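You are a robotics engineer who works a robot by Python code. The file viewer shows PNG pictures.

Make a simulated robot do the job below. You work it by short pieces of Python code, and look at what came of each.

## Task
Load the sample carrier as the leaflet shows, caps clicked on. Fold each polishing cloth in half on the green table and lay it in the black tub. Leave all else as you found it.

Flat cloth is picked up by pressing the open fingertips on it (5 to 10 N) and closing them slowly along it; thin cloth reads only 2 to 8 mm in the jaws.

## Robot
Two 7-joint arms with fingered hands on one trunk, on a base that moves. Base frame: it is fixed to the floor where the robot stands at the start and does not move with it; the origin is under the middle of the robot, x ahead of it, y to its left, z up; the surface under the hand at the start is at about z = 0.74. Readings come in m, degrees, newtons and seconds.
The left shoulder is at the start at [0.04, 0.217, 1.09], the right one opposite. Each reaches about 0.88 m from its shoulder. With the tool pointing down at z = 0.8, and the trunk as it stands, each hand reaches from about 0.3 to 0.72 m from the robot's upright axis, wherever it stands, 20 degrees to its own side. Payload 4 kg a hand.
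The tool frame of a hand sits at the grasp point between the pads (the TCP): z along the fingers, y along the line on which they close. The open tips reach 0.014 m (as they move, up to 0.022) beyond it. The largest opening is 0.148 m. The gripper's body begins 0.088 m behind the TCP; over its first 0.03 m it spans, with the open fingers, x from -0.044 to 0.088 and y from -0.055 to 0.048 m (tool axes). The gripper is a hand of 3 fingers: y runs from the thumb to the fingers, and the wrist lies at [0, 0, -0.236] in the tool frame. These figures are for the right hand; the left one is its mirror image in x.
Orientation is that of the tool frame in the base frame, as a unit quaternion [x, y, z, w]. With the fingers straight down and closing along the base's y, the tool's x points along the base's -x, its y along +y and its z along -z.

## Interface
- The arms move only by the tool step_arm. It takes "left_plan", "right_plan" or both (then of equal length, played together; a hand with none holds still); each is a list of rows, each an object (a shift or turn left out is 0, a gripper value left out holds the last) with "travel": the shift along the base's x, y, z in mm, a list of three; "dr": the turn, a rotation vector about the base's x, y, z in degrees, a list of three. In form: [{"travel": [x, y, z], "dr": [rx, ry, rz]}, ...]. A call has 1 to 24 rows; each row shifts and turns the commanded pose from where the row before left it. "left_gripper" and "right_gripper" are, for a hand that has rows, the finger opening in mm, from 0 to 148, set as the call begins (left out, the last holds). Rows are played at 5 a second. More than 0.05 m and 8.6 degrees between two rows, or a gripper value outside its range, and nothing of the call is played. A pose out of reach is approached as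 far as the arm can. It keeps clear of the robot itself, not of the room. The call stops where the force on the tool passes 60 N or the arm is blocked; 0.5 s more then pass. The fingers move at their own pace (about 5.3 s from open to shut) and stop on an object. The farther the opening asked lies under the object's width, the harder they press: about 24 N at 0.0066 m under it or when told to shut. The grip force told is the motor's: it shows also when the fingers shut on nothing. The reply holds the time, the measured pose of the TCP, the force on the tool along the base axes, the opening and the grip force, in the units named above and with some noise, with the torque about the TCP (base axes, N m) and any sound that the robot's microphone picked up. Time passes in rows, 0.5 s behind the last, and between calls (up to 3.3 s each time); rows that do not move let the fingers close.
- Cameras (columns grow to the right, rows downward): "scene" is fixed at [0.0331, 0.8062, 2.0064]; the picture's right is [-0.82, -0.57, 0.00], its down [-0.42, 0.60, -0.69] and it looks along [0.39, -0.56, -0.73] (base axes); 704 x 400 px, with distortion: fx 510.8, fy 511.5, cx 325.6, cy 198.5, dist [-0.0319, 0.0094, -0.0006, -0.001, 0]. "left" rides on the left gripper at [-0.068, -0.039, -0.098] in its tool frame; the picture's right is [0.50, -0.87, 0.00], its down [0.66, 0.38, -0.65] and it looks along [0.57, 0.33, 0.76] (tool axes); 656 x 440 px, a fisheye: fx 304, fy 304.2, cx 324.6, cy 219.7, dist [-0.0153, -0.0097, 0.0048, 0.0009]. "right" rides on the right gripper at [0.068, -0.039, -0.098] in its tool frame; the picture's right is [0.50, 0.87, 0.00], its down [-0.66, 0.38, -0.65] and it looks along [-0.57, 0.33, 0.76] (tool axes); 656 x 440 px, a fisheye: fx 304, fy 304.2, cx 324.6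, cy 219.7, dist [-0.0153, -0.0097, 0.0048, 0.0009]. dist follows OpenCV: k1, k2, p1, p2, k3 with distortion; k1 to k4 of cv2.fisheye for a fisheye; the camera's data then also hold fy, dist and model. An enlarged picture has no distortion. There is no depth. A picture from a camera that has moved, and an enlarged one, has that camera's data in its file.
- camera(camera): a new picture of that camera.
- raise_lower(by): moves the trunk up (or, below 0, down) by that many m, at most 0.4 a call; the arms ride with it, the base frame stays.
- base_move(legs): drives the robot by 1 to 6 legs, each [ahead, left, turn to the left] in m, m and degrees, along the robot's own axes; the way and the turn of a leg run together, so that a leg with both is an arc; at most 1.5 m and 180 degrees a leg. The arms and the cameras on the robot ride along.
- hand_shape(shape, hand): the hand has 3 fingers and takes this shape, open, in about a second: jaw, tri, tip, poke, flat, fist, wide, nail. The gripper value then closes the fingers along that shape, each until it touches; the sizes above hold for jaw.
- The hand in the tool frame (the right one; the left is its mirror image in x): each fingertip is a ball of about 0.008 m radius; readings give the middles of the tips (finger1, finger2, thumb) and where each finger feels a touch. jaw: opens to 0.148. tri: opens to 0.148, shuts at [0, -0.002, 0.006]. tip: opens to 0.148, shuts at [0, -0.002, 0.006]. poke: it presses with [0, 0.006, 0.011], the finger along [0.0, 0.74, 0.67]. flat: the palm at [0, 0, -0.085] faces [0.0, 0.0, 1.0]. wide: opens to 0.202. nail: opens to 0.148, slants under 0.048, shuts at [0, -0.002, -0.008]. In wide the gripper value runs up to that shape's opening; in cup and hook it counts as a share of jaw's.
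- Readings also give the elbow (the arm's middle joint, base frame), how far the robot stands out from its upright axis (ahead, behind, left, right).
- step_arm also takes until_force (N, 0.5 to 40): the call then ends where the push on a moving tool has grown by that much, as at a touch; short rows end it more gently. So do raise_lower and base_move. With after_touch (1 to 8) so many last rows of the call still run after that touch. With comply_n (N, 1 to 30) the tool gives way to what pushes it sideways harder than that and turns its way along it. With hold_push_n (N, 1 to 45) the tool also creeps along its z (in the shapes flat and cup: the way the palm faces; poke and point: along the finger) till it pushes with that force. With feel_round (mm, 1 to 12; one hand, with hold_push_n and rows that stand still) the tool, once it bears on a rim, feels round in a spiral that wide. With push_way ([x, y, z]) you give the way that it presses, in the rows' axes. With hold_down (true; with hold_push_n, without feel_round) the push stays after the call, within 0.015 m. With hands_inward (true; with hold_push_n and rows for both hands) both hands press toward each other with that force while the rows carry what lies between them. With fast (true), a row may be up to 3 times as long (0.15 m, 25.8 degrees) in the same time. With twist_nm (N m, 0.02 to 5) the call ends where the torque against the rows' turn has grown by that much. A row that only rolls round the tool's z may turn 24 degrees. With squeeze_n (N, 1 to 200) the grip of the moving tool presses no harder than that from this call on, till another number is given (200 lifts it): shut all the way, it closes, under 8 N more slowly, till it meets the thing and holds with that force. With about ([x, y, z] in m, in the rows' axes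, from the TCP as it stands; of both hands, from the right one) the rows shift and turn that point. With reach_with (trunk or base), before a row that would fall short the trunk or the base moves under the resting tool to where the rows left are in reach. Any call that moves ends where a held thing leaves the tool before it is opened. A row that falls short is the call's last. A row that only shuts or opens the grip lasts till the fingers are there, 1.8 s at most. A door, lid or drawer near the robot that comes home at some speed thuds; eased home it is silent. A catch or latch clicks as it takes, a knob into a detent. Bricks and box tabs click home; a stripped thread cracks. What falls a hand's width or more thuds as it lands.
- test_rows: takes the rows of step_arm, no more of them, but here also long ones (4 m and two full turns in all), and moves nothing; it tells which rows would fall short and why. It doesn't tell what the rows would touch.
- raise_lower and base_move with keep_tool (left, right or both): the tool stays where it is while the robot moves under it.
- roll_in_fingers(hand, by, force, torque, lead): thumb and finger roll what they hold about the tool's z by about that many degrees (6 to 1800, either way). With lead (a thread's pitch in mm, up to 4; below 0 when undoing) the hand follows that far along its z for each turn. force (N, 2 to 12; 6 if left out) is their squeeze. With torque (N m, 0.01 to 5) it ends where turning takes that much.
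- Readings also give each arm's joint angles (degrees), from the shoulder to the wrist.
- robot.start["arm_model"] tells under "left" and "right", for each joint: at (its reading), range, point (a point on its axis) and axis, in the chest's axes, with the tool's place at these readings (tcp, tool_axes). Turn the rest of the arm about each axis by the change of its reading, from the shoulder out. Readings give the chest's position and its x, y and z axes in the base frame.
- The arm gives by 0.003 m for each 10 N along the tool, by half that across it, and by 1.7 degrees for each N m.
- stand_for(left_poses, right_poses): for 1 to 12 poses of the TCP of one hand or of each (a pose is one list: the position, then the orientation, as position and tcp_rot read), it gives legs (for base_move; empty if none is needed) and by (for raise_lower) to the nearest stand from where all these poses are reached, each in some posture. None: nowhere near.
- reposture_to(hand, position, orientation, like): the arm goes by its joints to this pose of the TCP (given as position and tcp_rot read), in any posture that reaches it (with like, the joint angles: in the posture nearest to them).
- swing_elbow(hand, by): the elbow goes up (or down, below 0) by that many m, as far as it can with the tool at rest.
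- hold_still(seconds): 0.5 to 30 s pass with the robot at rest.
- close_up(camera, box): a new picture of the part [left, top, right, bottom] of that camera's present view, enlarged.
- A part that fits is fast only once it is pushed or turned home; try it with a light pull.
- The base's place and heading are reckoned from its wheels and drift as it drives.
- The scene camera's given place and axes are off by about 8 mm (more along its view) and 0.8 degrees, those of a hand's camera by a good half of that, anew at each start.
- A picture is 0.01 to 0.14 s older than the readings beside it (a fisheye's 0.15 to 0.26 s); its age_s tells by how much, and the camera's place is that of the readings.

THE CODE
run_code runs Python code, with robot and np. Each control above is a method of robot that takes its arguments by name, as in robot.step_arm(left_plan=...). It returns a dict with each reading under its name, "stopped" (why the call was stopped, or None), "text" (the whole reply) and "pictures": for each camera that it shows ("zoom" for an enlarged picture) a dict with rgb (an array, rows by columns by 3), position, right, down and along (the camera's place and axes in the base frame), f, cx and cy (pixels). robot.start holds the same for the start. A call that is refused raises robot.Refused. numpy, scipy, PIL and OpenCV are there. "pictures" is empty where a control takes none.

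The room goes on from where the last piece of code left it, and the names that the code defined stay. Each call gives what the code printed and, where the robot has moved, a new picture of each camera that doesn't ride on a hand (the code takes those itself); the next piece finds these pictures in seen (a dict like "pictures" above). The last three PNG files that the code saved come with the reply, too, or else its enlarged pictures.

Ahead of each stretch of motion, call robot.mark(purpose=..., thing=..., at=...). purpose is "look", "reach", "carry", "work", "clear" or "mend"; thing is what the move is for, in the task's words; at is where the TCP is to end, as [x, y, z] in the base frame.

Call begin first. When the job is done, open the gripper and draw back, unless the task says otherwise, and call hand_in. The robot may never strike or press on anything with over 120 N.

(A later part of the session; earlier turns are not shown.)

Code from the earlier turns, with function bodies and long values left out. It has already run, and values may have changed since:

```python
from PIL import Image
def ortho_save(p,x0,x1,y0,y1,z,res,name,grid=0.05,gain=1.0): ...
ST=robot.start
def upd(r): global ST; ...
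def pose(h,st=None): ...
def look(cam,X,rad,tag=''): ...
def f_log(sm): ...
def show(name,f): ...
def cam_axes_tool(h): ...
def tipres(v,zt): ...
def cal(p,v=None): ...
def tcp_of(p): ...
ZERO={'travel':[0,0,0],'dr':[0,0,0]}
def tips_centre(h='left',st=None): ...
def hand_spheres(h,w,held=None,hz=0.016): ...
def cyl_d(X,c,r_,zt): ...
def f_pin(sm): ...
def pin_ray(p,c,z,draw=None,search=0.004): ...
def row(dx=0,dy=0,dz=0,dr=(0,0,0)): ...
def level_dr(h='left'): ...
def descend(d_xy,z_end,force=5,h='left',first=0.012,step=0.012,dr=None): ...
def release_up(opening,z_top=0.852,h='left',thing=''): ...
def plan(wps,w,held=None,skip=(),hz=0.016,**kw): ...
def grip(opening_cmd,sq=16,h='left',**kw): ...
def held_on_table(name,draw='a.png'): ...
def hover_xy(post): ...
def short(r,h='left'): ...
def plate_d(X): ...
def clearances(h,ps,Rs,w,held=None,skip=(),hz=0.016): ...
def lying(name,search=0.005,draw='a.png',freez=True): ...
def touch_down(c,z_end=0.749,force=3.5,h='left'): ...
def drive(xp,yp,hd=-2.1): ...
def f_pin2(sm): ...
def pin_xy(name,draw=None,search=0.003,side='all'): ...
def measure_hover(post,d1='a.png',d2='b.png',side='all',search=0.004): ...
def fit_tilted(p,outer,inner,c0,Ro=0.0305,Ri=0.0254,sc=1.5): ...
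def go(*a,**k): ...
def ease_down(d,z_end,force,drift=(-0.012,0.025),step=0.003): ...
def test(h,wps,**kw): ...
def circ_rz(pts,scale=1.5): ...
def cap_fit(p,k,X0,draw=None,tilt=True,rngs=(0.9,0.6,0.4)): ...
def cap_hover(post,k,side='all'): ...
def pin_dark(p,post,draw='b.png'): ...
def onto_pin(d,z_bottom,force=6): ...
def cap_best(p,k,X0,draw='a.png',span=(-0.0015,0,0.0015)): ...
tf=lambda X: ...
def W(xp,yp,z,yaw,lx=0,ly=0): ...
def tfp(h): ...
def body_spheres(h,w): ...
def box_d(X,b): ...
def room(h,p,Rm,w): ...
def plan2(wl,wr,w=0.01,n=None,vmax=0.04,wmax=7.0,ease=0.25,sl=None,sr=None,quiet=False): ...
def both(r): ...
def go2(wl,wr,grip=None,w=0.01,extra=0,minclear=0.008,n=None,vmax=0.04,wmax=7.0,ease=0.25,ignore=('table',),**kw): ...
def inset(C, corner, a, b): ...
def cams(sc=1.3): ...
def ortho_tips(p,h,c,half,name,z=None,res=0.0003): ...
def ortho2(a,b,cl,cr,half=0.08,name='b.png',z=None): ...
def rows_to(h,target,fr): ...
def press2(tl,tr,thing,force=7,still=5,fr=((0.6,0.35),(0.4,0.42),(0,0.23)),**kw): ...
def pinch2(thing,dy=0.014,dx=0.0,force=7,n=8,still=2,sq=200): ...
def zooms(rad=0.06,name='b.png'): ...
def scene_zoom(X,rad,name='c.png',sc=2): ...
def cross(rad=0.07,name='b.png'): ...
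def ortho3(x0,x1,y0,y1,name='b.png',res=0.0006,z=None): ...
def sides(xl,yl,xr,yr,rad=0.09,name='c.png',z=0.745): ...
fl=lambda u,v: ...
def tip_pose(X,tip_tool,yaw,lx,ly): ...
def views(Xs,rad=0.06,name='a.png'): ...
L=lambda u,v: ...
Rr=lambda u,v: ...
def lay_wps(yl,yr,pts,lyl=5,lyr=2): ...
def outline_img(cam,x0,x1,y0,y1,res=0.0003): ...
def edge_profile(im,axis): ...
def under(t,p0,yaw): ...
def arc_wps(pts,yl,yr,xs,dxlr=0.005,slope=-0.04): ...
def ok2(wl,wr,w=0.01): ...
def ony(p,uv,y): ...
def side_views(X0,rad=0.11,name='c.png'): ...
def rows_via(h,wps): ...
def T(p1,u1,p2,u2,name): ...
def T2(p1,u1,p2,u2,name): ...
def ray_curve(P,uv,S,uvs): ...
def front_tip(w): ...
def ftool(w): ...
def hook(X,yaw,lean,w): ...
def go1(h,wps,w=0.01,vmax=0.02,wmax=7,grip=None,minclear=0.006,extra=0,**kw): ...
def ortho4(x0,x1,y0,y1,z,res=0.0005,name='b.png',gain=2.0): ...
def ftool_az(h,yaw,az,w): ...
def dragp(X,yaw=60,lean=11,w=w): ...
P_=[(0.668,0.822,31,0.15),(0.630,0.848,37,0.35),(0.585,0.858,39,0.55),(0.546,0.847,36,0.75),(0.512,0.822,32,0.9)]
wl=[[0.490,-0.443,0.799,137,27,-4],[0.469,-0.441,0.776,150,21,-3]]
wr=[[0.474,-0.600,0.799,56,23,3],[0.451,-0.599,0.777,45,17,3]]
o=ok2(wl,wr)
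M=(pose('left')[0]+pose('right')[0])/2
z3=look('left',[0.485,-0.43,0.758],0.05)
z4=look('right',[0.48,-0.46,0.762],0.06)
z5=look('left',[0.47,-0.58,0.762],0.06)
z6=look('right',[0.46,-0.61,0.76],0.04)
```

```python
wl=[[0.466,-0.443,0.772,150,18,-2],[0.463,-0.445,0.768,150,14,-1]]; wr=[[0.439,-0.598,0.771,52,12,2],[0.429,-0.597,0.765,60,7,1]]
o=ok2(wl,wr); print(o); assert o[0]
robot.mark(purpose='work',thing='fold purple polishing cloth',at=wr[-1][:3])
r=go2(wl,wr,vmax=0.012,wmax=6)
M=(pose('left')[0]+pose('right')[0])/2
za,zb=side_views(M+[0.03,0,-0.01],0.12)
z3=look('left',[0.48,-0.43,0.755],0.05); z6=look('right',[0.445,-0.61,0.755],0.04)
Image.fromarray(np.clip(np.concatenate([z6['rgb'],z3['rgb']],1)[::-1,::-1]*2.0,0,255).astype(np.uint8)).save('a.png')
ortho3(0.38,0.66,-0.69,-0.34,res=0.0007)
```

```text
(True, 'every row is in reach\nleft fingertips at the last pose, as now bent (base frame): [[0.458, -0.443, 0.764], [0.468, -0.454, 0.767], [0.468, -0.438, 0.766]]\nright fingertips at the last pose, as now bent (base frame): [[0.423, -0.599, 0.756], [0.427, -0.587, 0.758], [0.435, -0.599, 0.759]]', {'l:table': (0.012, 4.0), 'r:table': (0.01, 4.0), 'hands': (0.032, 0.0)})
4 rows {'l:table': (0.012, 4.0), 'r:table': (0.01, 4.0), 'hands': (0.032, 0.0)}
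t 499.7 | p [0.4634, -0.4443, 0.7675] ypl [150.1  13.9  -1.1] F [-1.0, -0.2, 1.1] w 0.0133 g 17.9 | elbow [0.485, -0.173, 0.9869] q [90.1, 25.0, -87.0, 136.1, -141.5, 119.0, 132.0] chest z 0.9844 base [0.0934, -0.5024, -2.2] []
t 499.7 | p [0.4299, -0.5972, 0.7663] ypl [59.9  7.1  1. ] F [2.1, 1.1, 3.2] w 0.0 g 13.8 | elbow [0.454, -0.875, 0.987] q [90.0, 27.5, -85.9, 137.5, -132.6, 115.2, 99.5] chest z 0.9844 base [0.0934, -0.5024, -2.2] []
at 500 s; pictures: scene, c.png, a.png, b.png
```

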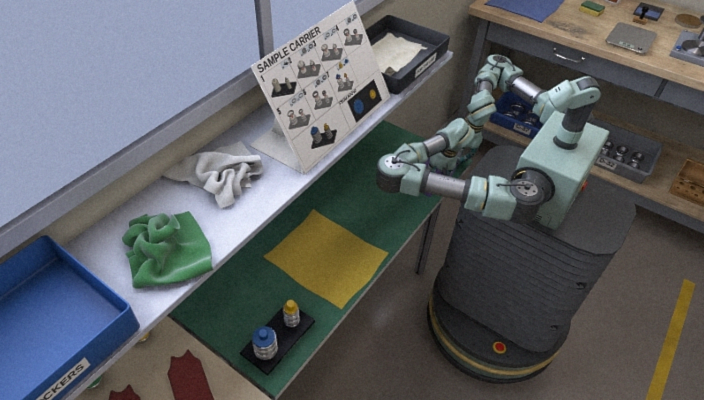

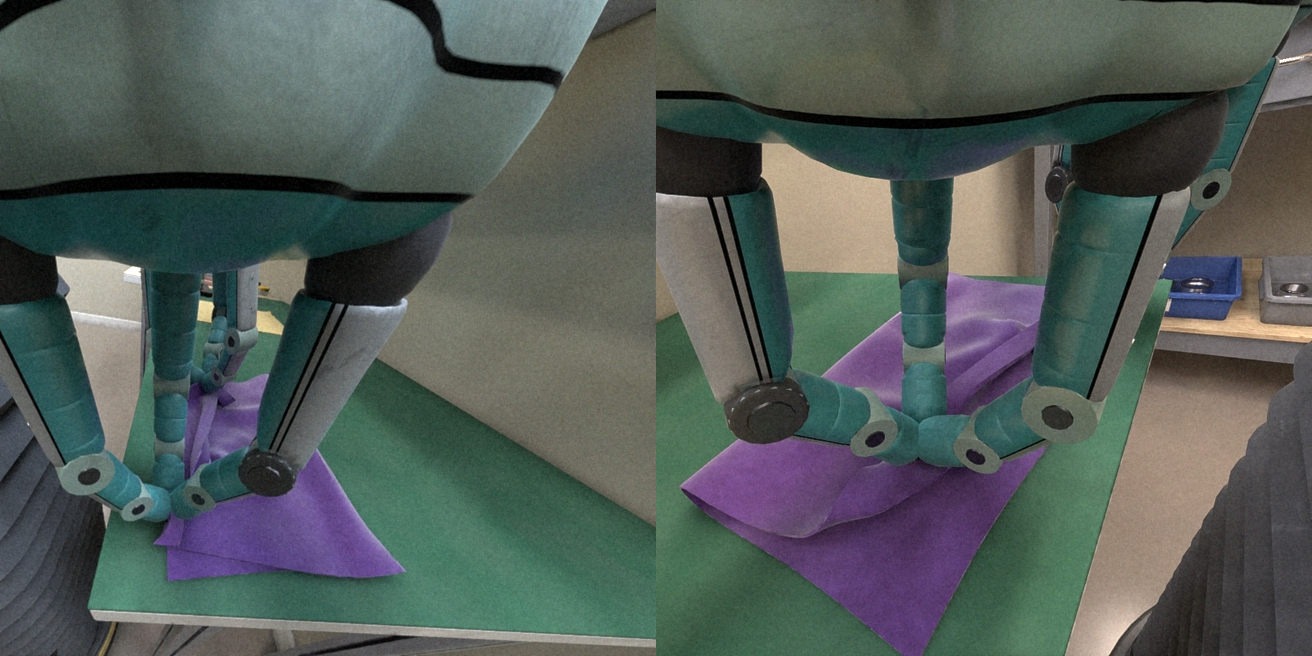

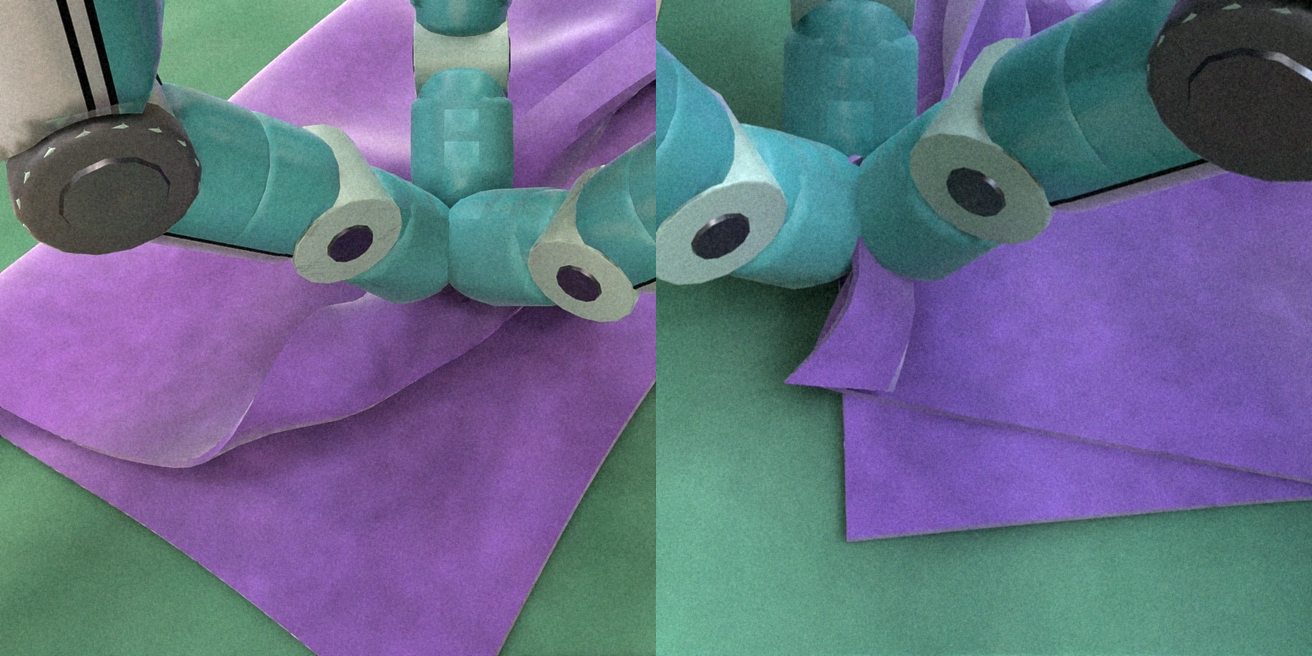

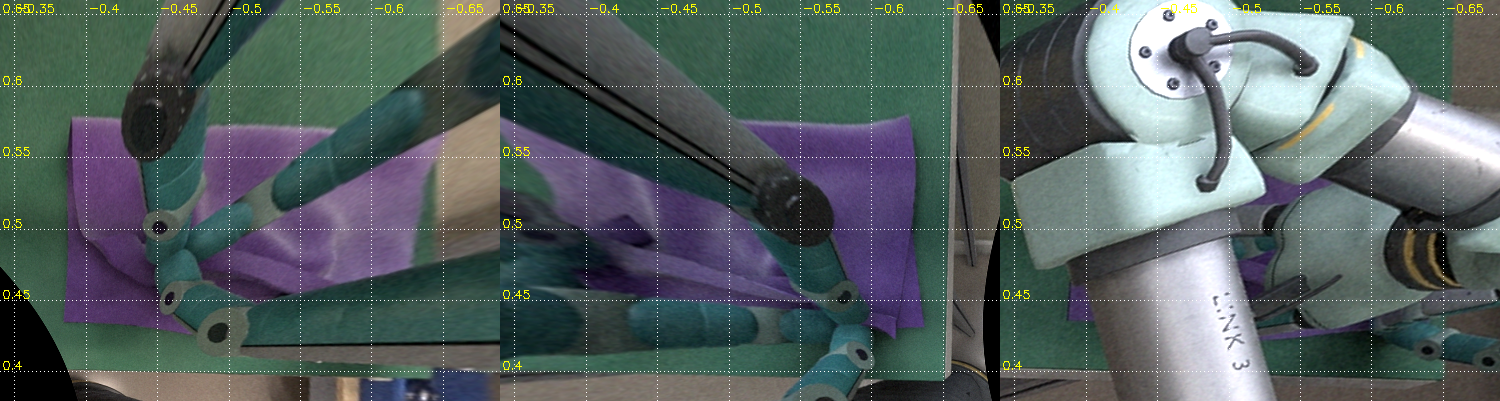

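```python
wr=[[0.428,-0.597,0.767,62,5,1],[0.425,-0.597,0.767,64,2,1],[0.420,-0.598,0.7665,66,-1,0],[0.411,-0.600,0.7655,68,-4,0],[0.400,-0.602,0.764,68,-5,0],[0.390,-0.604,0.764,66,-5,0],[0.387,-0.605,0.775,60,-4,0],[0.395,-0.607,0.790,54,-2,0]]
p=pose('left')[0]
wl=[[p[0],p[1],p[2],150,14,-1]]*4+[[p[0],p[1],p[2]+0.001,150,13,-1],[p[0],p[1],p[2]+0.003,150,11,-1],[p[0],p[1],p[2]+0.006,150,8,0],[p[0],p[1],p[2]+0.010,150,5,0]]
rr=rows_via('right',wr)
t=robot.test_rows(right_plan=rr)['text']; print(t); assert t.startswith('every row')
print(plan2([[p[0],p[1],p[2],150,14,-1]],wr,w=0.03)[2])
robot.mark(purpose='work',thing='smooth right corner of purple polishing cloth',at=wr[-1][:3])
r=upd(robot.step_arm(right_plan=rr,right_gripper=28)); both(r)
a,b=cams()
z3=look('right',[0.48,-0.47,0.755],0.07); z6=look('right',[0.46,-0.58,0.75],0.08)
Image.fromarray(np.clip(np.concatenate([z6['rgb'],z3['rgb']],1)[::-1,::-1]*2.0,0,255).astype(np.uint8)).save('c.png')
ortho3(0.38,0.66,-0.69,-0.34,res=0.0007)
```

```text
every row is in reach
right fingertips at the last pose, as now bent (base frame): [[0.387, -0.608, 0.781], [0.392, -0.597, 0.782], [0.399, -0.609, 0.782]]
6 rows {'l:table': (0.009, 6.0), 'r:table': (0.009, 3.0), 'r:column': (0.011, 5.0)}
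{'l:table': (0.009, 6.0), 'r:table': (0.009, 3.0), 'r:column': (0.011, 5.0)}
t 501.7 | p [0.4634, -0.4441, 0.7676] ypl [150.1  13.9  -1.1] F [-0.9, 1.1, 1.0] w 0.0133 g 18.2 | elbow [0.485, -0.173, 0.9869] q [90.1, 25.0, -87.0, 136.2, -141.5, 119.0, 132.0] chest z 0.9844 base [0.0934, -0.5024, -2.2] []
t 501.7 | p [0.3946, -0.6068, 0.7889] ypl [54.  -2.1  0.3] F [0.1, 0.1, -0.4] w 0.0281 g 0.0 | elbow [0.451, -0.88, 0.989] q [89.7, 28.4, -79.8, 137.1, -121.2, 118.5, 103.2] chest z 0.9844 base [0.0934, -0.5024, -2.2] []
at 502 s; pictures: scene, a.png, c.png, b.png
```

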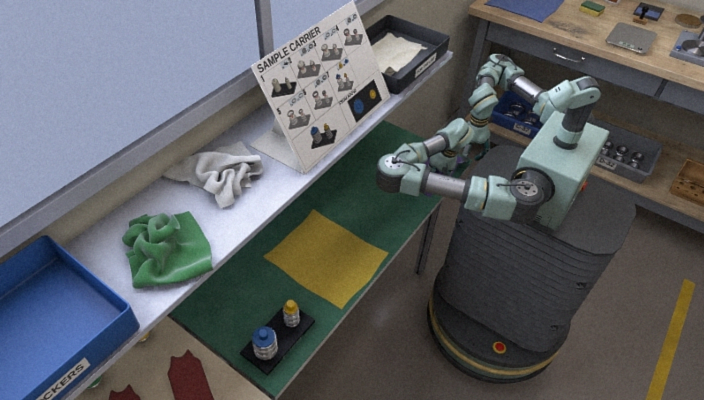

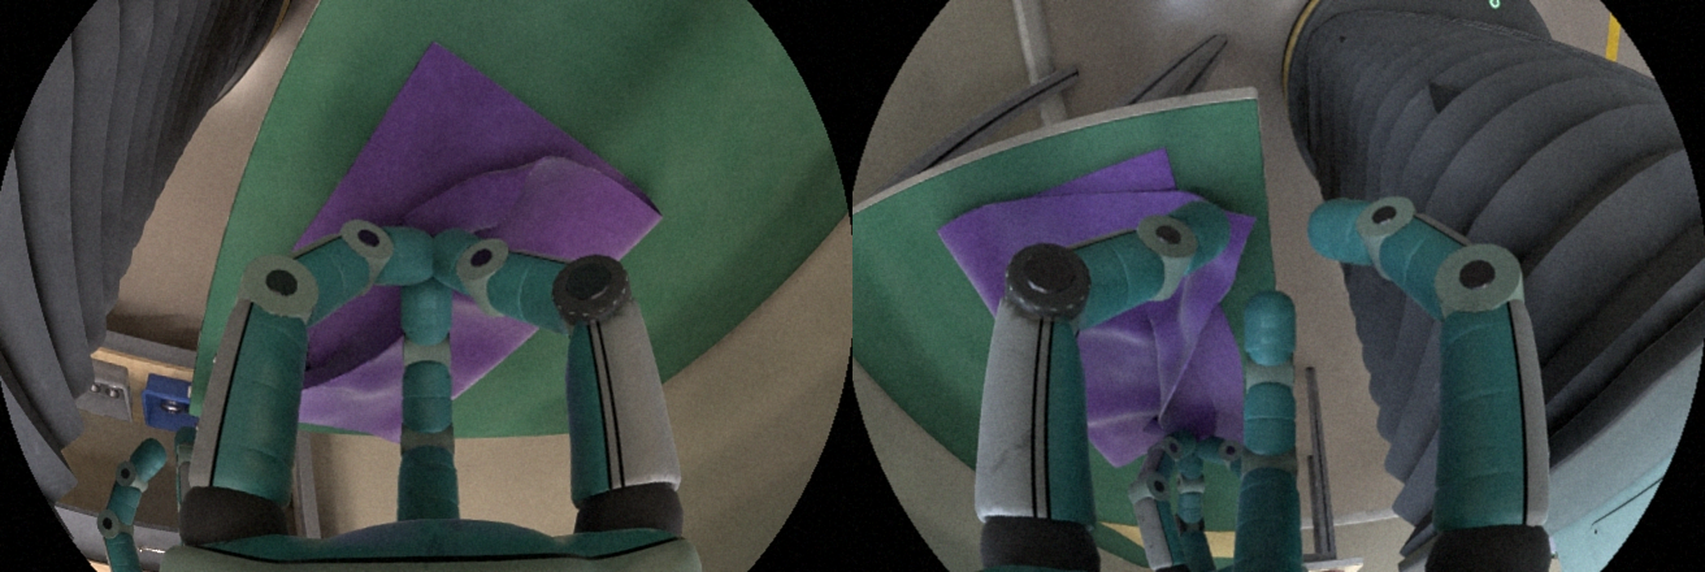

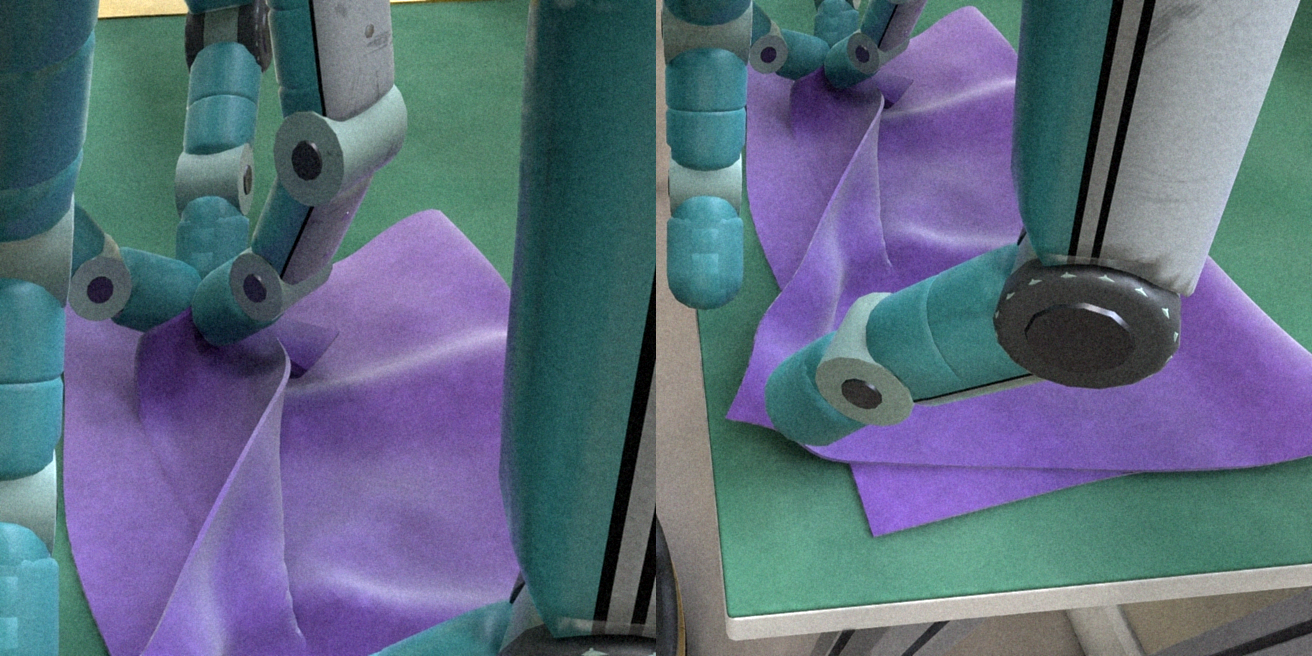

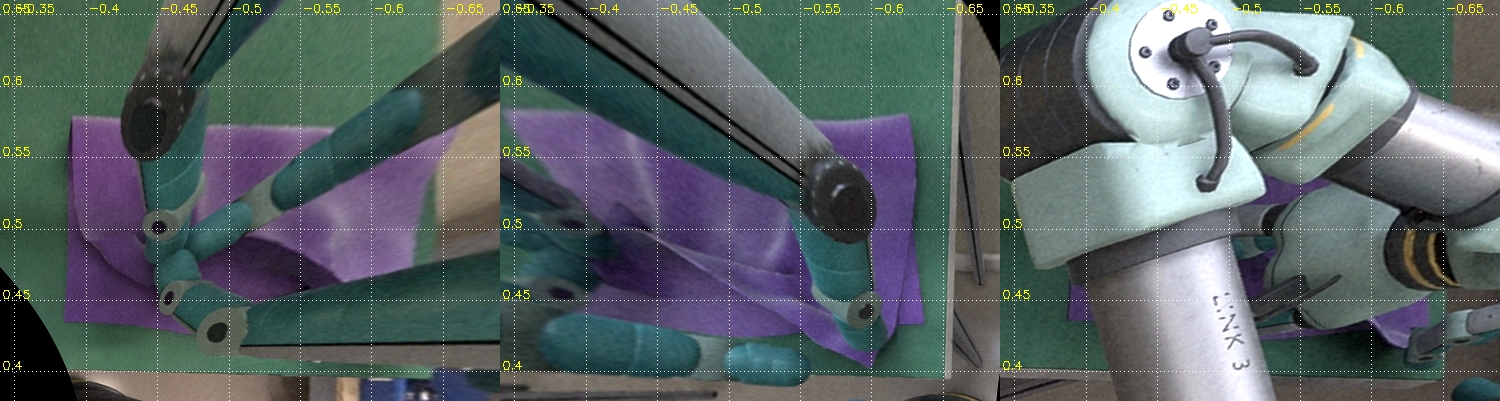

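```python
p=pose('left')[0]
wl=[[p[0]-0.002,p[1],p[2]+0.001,150,13,-1],[p[0]-0.005,p[1]+0.001,p[2]+0.002,150,12,-1],[p[0]-0.009,p[1]+0.003,p[2]+0.003,150,10,-1],[p[0]-0.014,p[1]+0.006,p[2]+0.006,150,8,0],[p[0]-0.018,p[1]+0.009,p[2]+0.014,150,6,0],[p[0]-0.018,p[1]+0.010,p[2]+0.026,150,4,0],[p[0]-0.015,p[1]+0.008,p[2]+0.034,150,3,0]]
rl=rows_via('left',wl)
t=robot.test_rows(left_plan=rl)['text']; print(t); assert t.startswith('every row')
robot.mark(purpose='clear',thing='purple polishing cloth',at=wl[-1][:3])
r=upd(robot.step_arm(left_plan=rl,left_gripper=36)); both(r)
a,b=cams()
z3=look('left',[0.48,-0.45,0.755],0.07); z4=look('right',[0.48,-0.47,0.755],0.08)
Image.fromarray(np.clip(np.concatenate([z4['rgb'],z3['rgb']],1)[::-1,::-1]*2.0,0,255).astype(np.uint8)).save('c.png')
ortho3(0.38,0.66,-0.69,-0.34,res=0.0007)
```

```text
every row is in reach
left fingertips at the last pose, as now bent (base frame): [[0.442, -0.435, 0.799], [0.452, -0.446, 0.8], [0.452, -0.429, 0.799]]
t 503.8 | p [0.4478, -0.4362, 0.8022] ypl [150.   3.   0.] F [-0.8, 0.8, -0.1] w 0.0355 g 0.1 | elbow [0.481, -0.164, 1.002] q [91.9, 26.4, -80.1, 130.3, -126.5, 121.2, 124.6] chest z 0.9844 base [0.0934, -0.5024, -2.2] []
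t 503.8 | p [0.3947, -0.6068, 0.7887] ypl [54.1 -2.1  0.3] F [0.0, 0.1, -0.2] w 0.0281 g 0.2 | elbow [0.451, -0.88, 0.989] q [89.7, 28.3, -79.8, 137.1, -121.2, 118.5, 103.2] chest z 0.9844 base [0.0934, -0.5024, -2.2] []
at 504 s; pictures: scene, a.png, c.png, b.png
```

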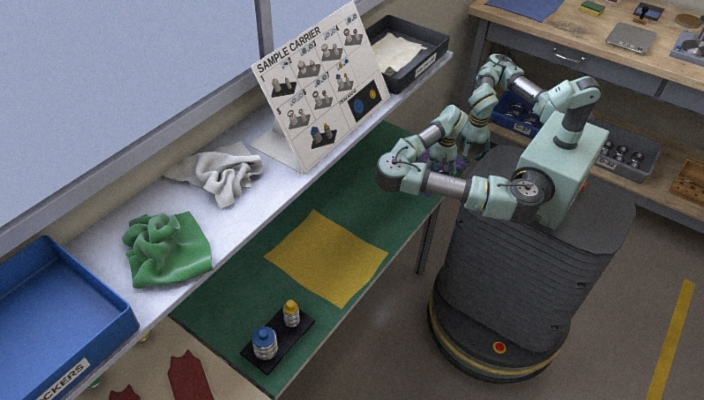

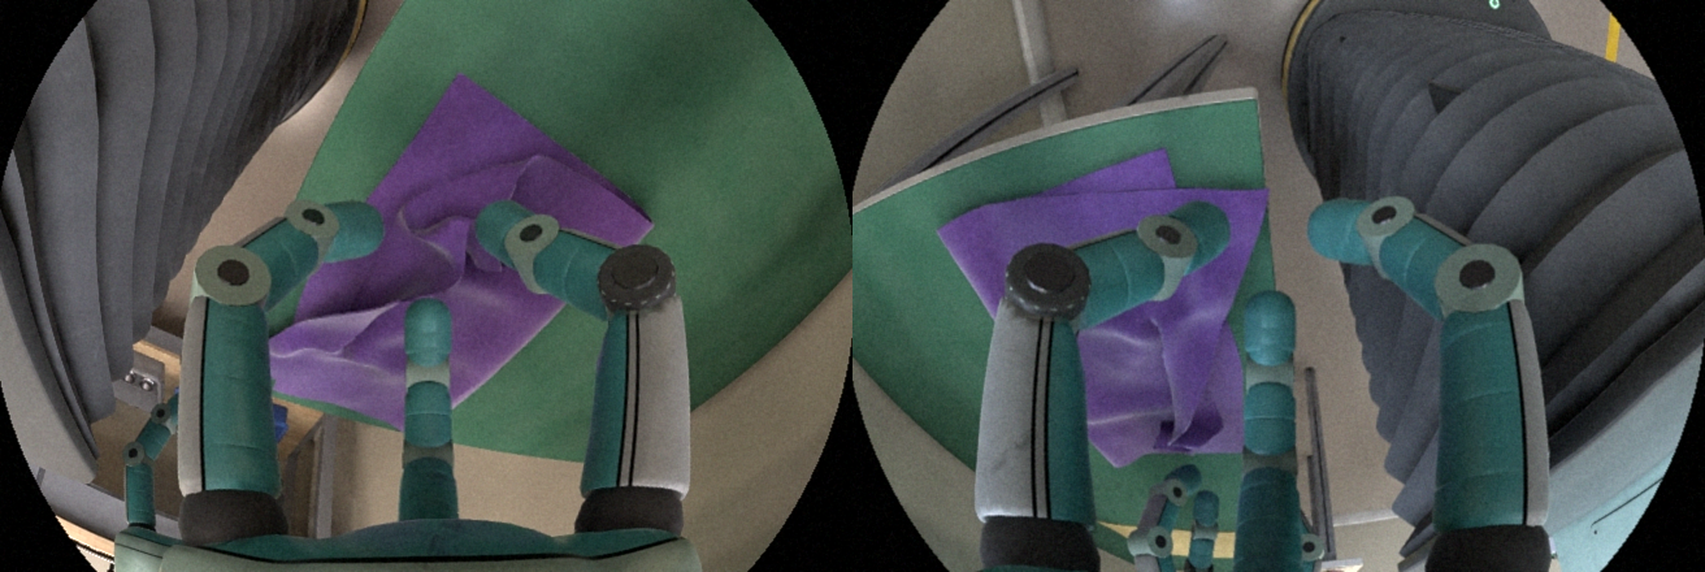

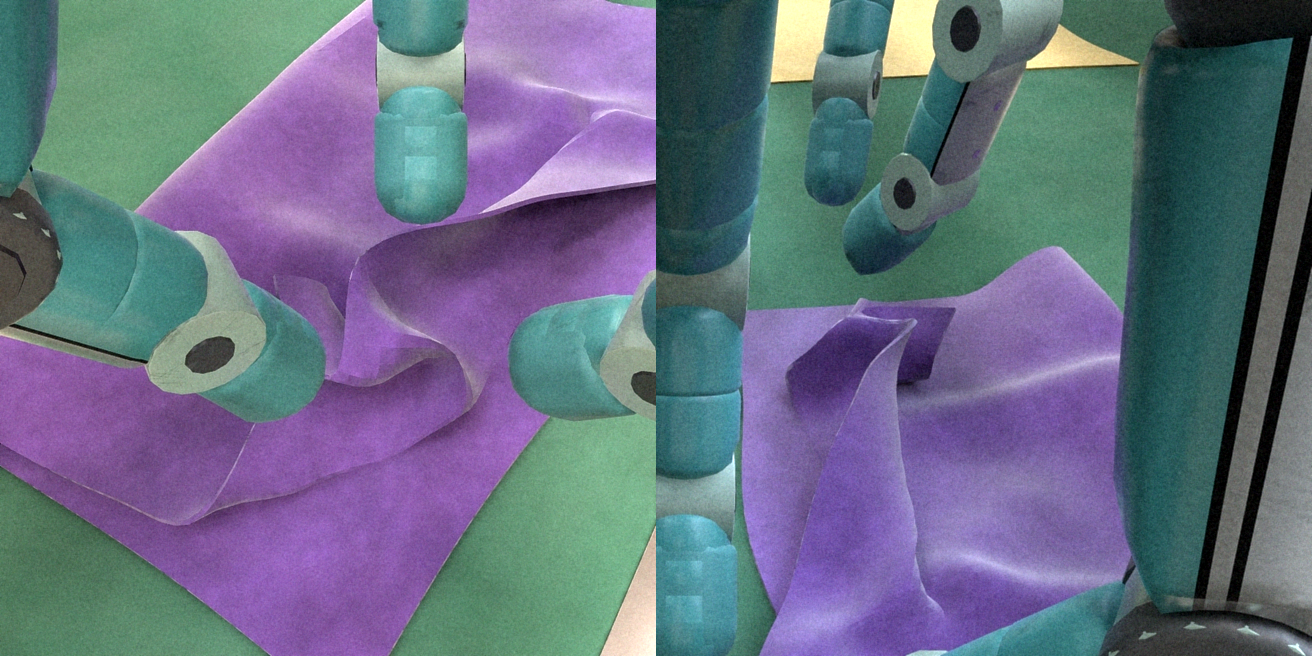

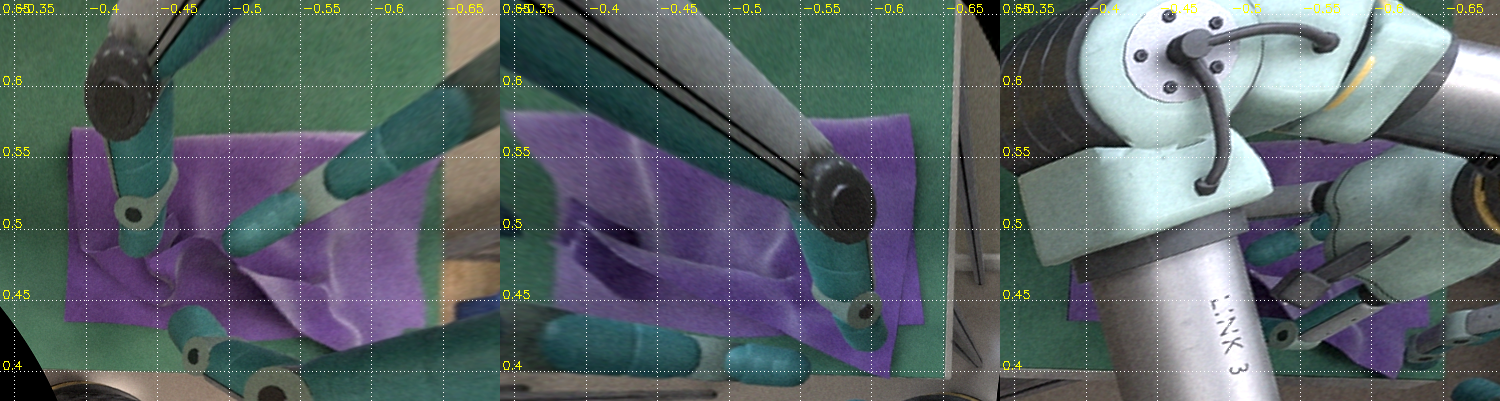

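```python
T(z3,(275,277),z4,(297,308),'corner?')
T(z3,(360,257),z4,(257,321),'edge bend')
T(z3,(327,378),z4,(206,299),'pleat')
T(z3,(345,320),z4,(275,378),'low pt')
T(z3,(470,410),z4,(132,375),'belly')
T(z3,(185,524),z4,(290,298),'side bend')
z7=look('left',[0.485,-0.445,0.76],0.035); z8=look('right',[0.485,-0.445,0.76],0.04)
Image.fromarray(np.clip(np.concatenate([z8['rgb'],z7['rgb']],1)[::-1,::-1]*2.1,0,255).astype(np.uint8)).save('a.png')
zs=scene_zoom([0.48,-0.45,0.75],0.09)
```

```text
corner? [ 0.4947 -0.4457  0.7674] [0.0018 0.0018]
edge bend [ 0.4787 -0.4572  0.7706] [0.0013 0.0013]
pleat [ 0.4704 -0.4303  0.7654] [0.0022 0.0022]
low pt [ 0.4865 -0.4543  0.7491] [0.0041 0.0041]
belly [ 0.4452 -0.445   0.7505] [0.0017 0.0017]
side bend [ 0.5    -0.3998  0.7439] [0.0141 0.0141]
at 504 s; pictures: a.png, c.png
```

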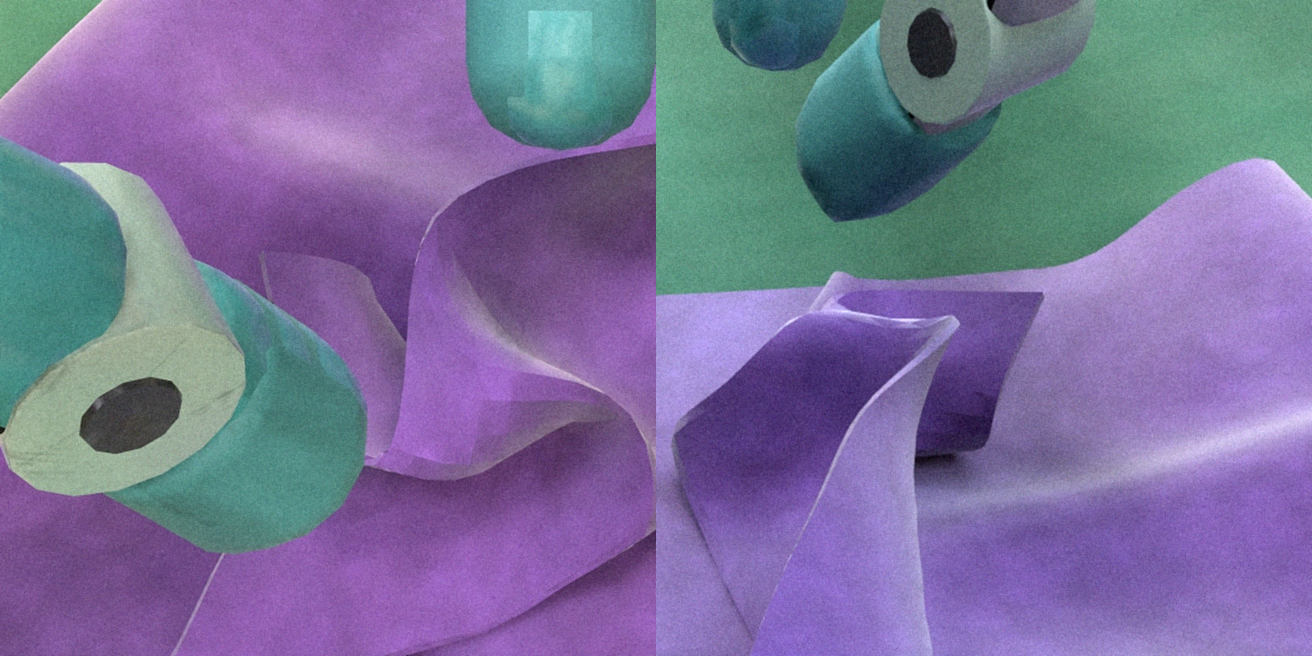

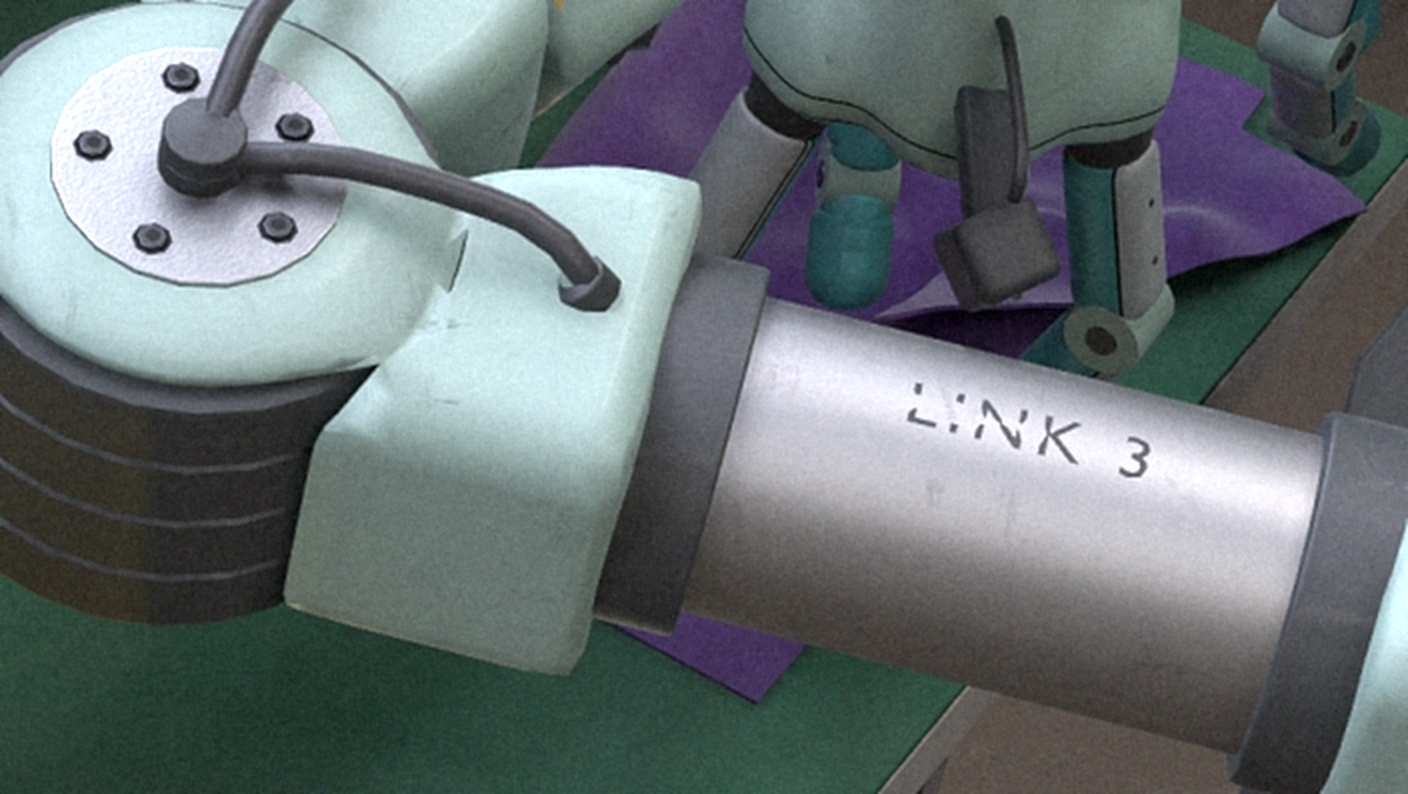

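```python
wR=0.050
def rearp(h,X,lean,w,ly=0):
    yaw=148 if h=='left' else 28
    return tip_pose(X,ftool_az(h,yaw,178,w),yaw,lean,ly)
wr=[[0.45,-0.598,0.797,42,7,0],rearp('right',[0.503,-0.588,0.778],14,wR),rearp('right',[0.513,-0.586,0.757],15,wR)]
robot.mark(purpose='work',thing='smooth purple polishing cloth',at=rearp('right',[0.543,-0.603,0.752],15,wR)[:3])
r=go1('right',wr,w=wR,vmax=0.03,wmax=8,grip=50)
r=upd(robot.step_arm(right_plan=[row(0,0,-0.005)]+[ZERO]*3+[row(0.005,-0.003,0)]*6,hold_push_n=4)); short(r,'right')
t_,Rm=pose('right'); print((t_+np.array(ST['right_fingertips'])@Rm.T).round(4))
a,b=cams(); ortho3(0.38,0.66,-0.69,-0.34,res=0.0007)
z3=look('left',[0.48,-0.45,0.755],0.07); z4=look('right',[0.48,-0.47,0.755],0.08)
Image.fromarray(np.clip(np.concatenate([z4['rgb'],z3['rgb']],1)[::-1,::-1]*2.0,0,255).astype(np.uint8)).save('c.png')
```

```text
8 rows {'r:table': (0.01, 8.0), 'r:column': (0.014, 0.0), 'hands': (0.023, 3.5)}
t 505.8 | p [0.5432, -0.5855, 0.7714] ypl [28.  15.  -0.4] F [0.0, 0.5, -1.0] w 0.0496 g 0.0 | elbow [0.459, -0.862, 0.986] q [89.8, 25.4, -86.5, 119.8, -141.9, 115.2, 115.2] chest z 0.9844 base [0.0934, -0.5024, -2.2] []
t 508.3 | p [0.5734, -0.6032, 0.7646] ypl [28.1 14.8 -0.3] F [-1.6, 2.0, 1.7] w 0.0496 g 0.0 | elbow [0.453, -0.875, 0.981] q [89.0, 27.7, -86.8, 114.4, -141.0, 111.8, 109.5] chest z 0.9844 base [0.0934, -0.5024, -2.2] []
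[[ 0.5438 -0.6018  0.7507]
 [ 0.592  -0.5758  0.7627]
 [ 0.5896 -0.6318  0.763 ]]
at 508 s; pictures: scene, a.png, b.png, c.png
```

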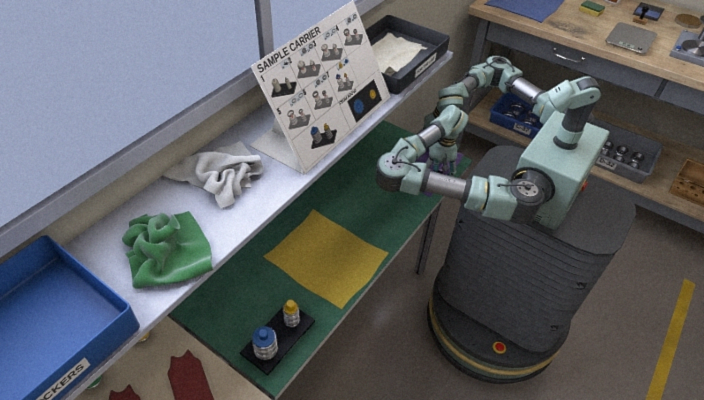

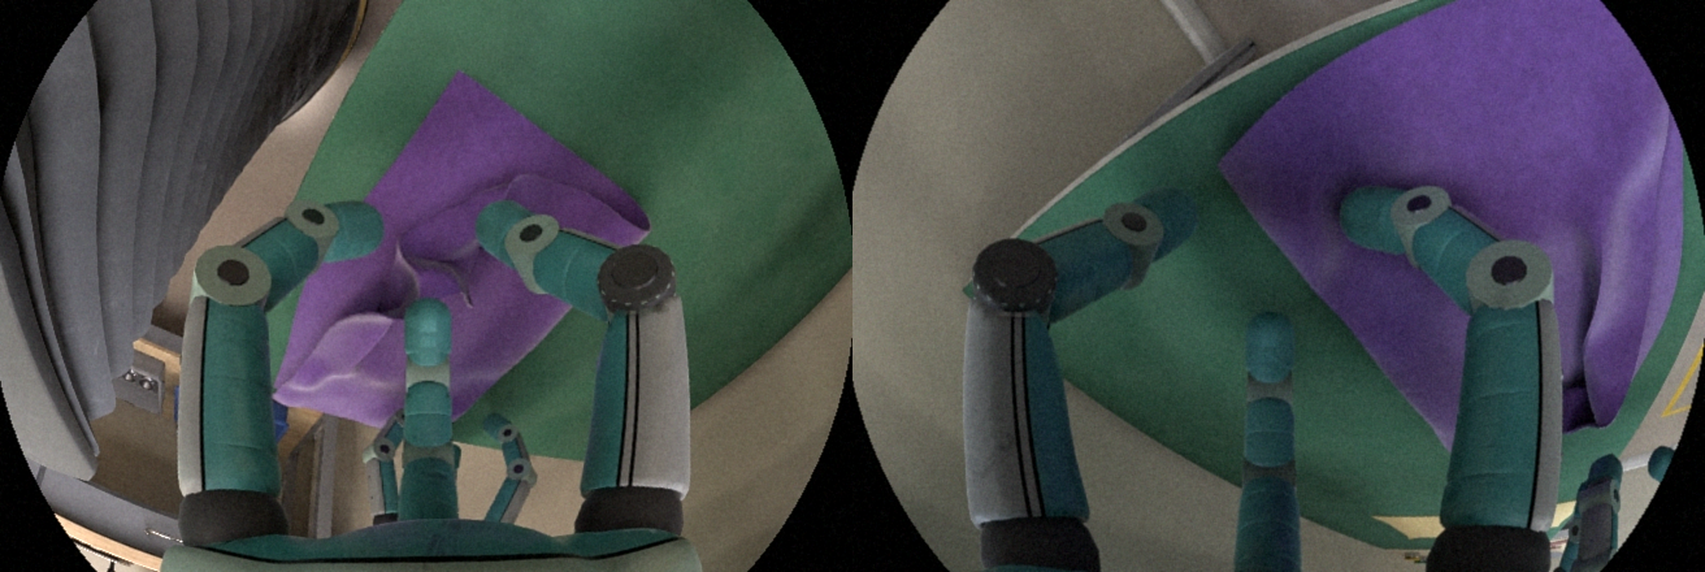

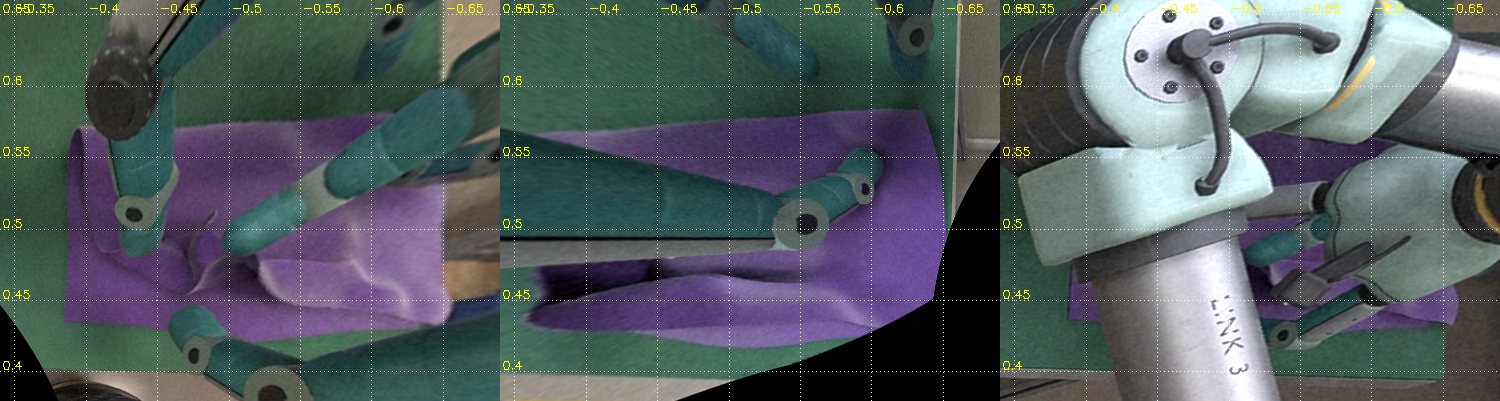

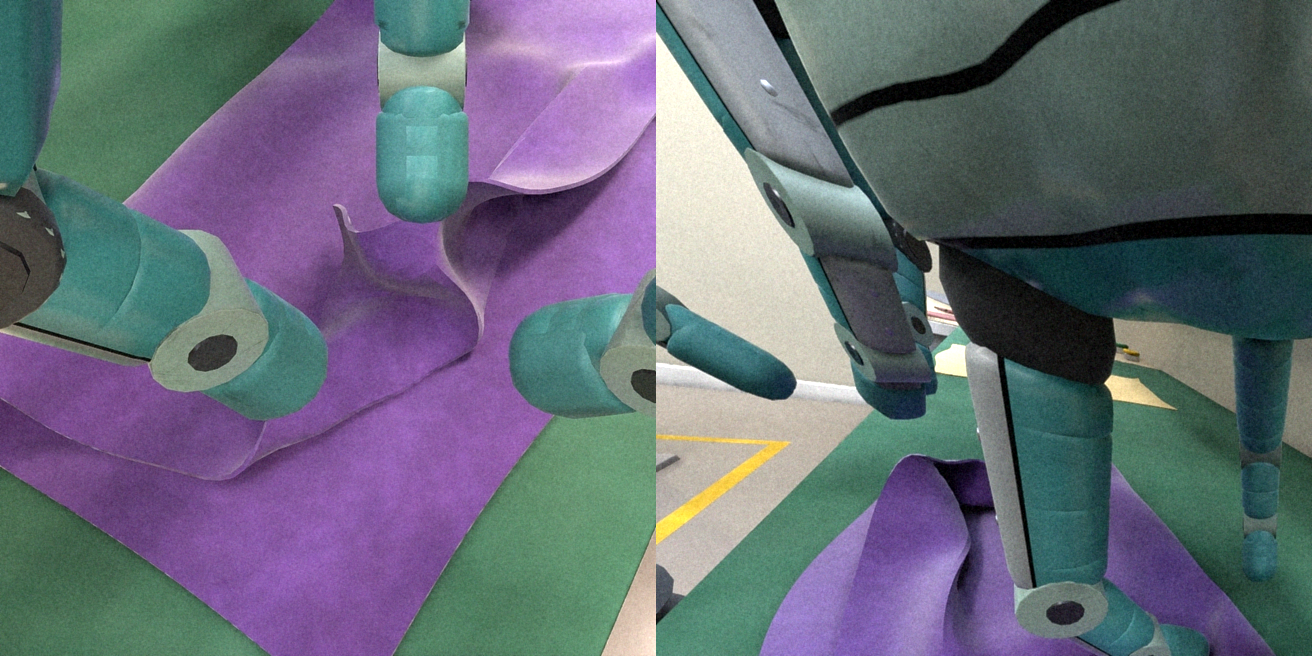

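```python
z7=look('left',[0.485,-0.46,0.757],0.05); z8=look('right',[0.48,-0.47,0.76],0.04)
Image.fromarray(np.clip(np.concatenate([z8['rgb'],z7['rgb']],1)[::-1,::-1]*2.1,0,255).astype(np.uint8)).save('a.png')
zs=scene_zoom([0.48,-0.47,0.75],0.09)
ortho_save(cal(look('left',[0.48,-0.47,0.755],0.11)),0.41,0.59,-0.58,-0.37,0.76,0.00025,'b.png',grid=0.02,gain=2.0)
print(cal(z7)['position'],z8['position'])
```

```text
[ 0.4011 -0.3681  0.8977] [ 0.5085 -0.6697  0.8485]
at 508 s; pictures: a.png, c.png, b.png
```

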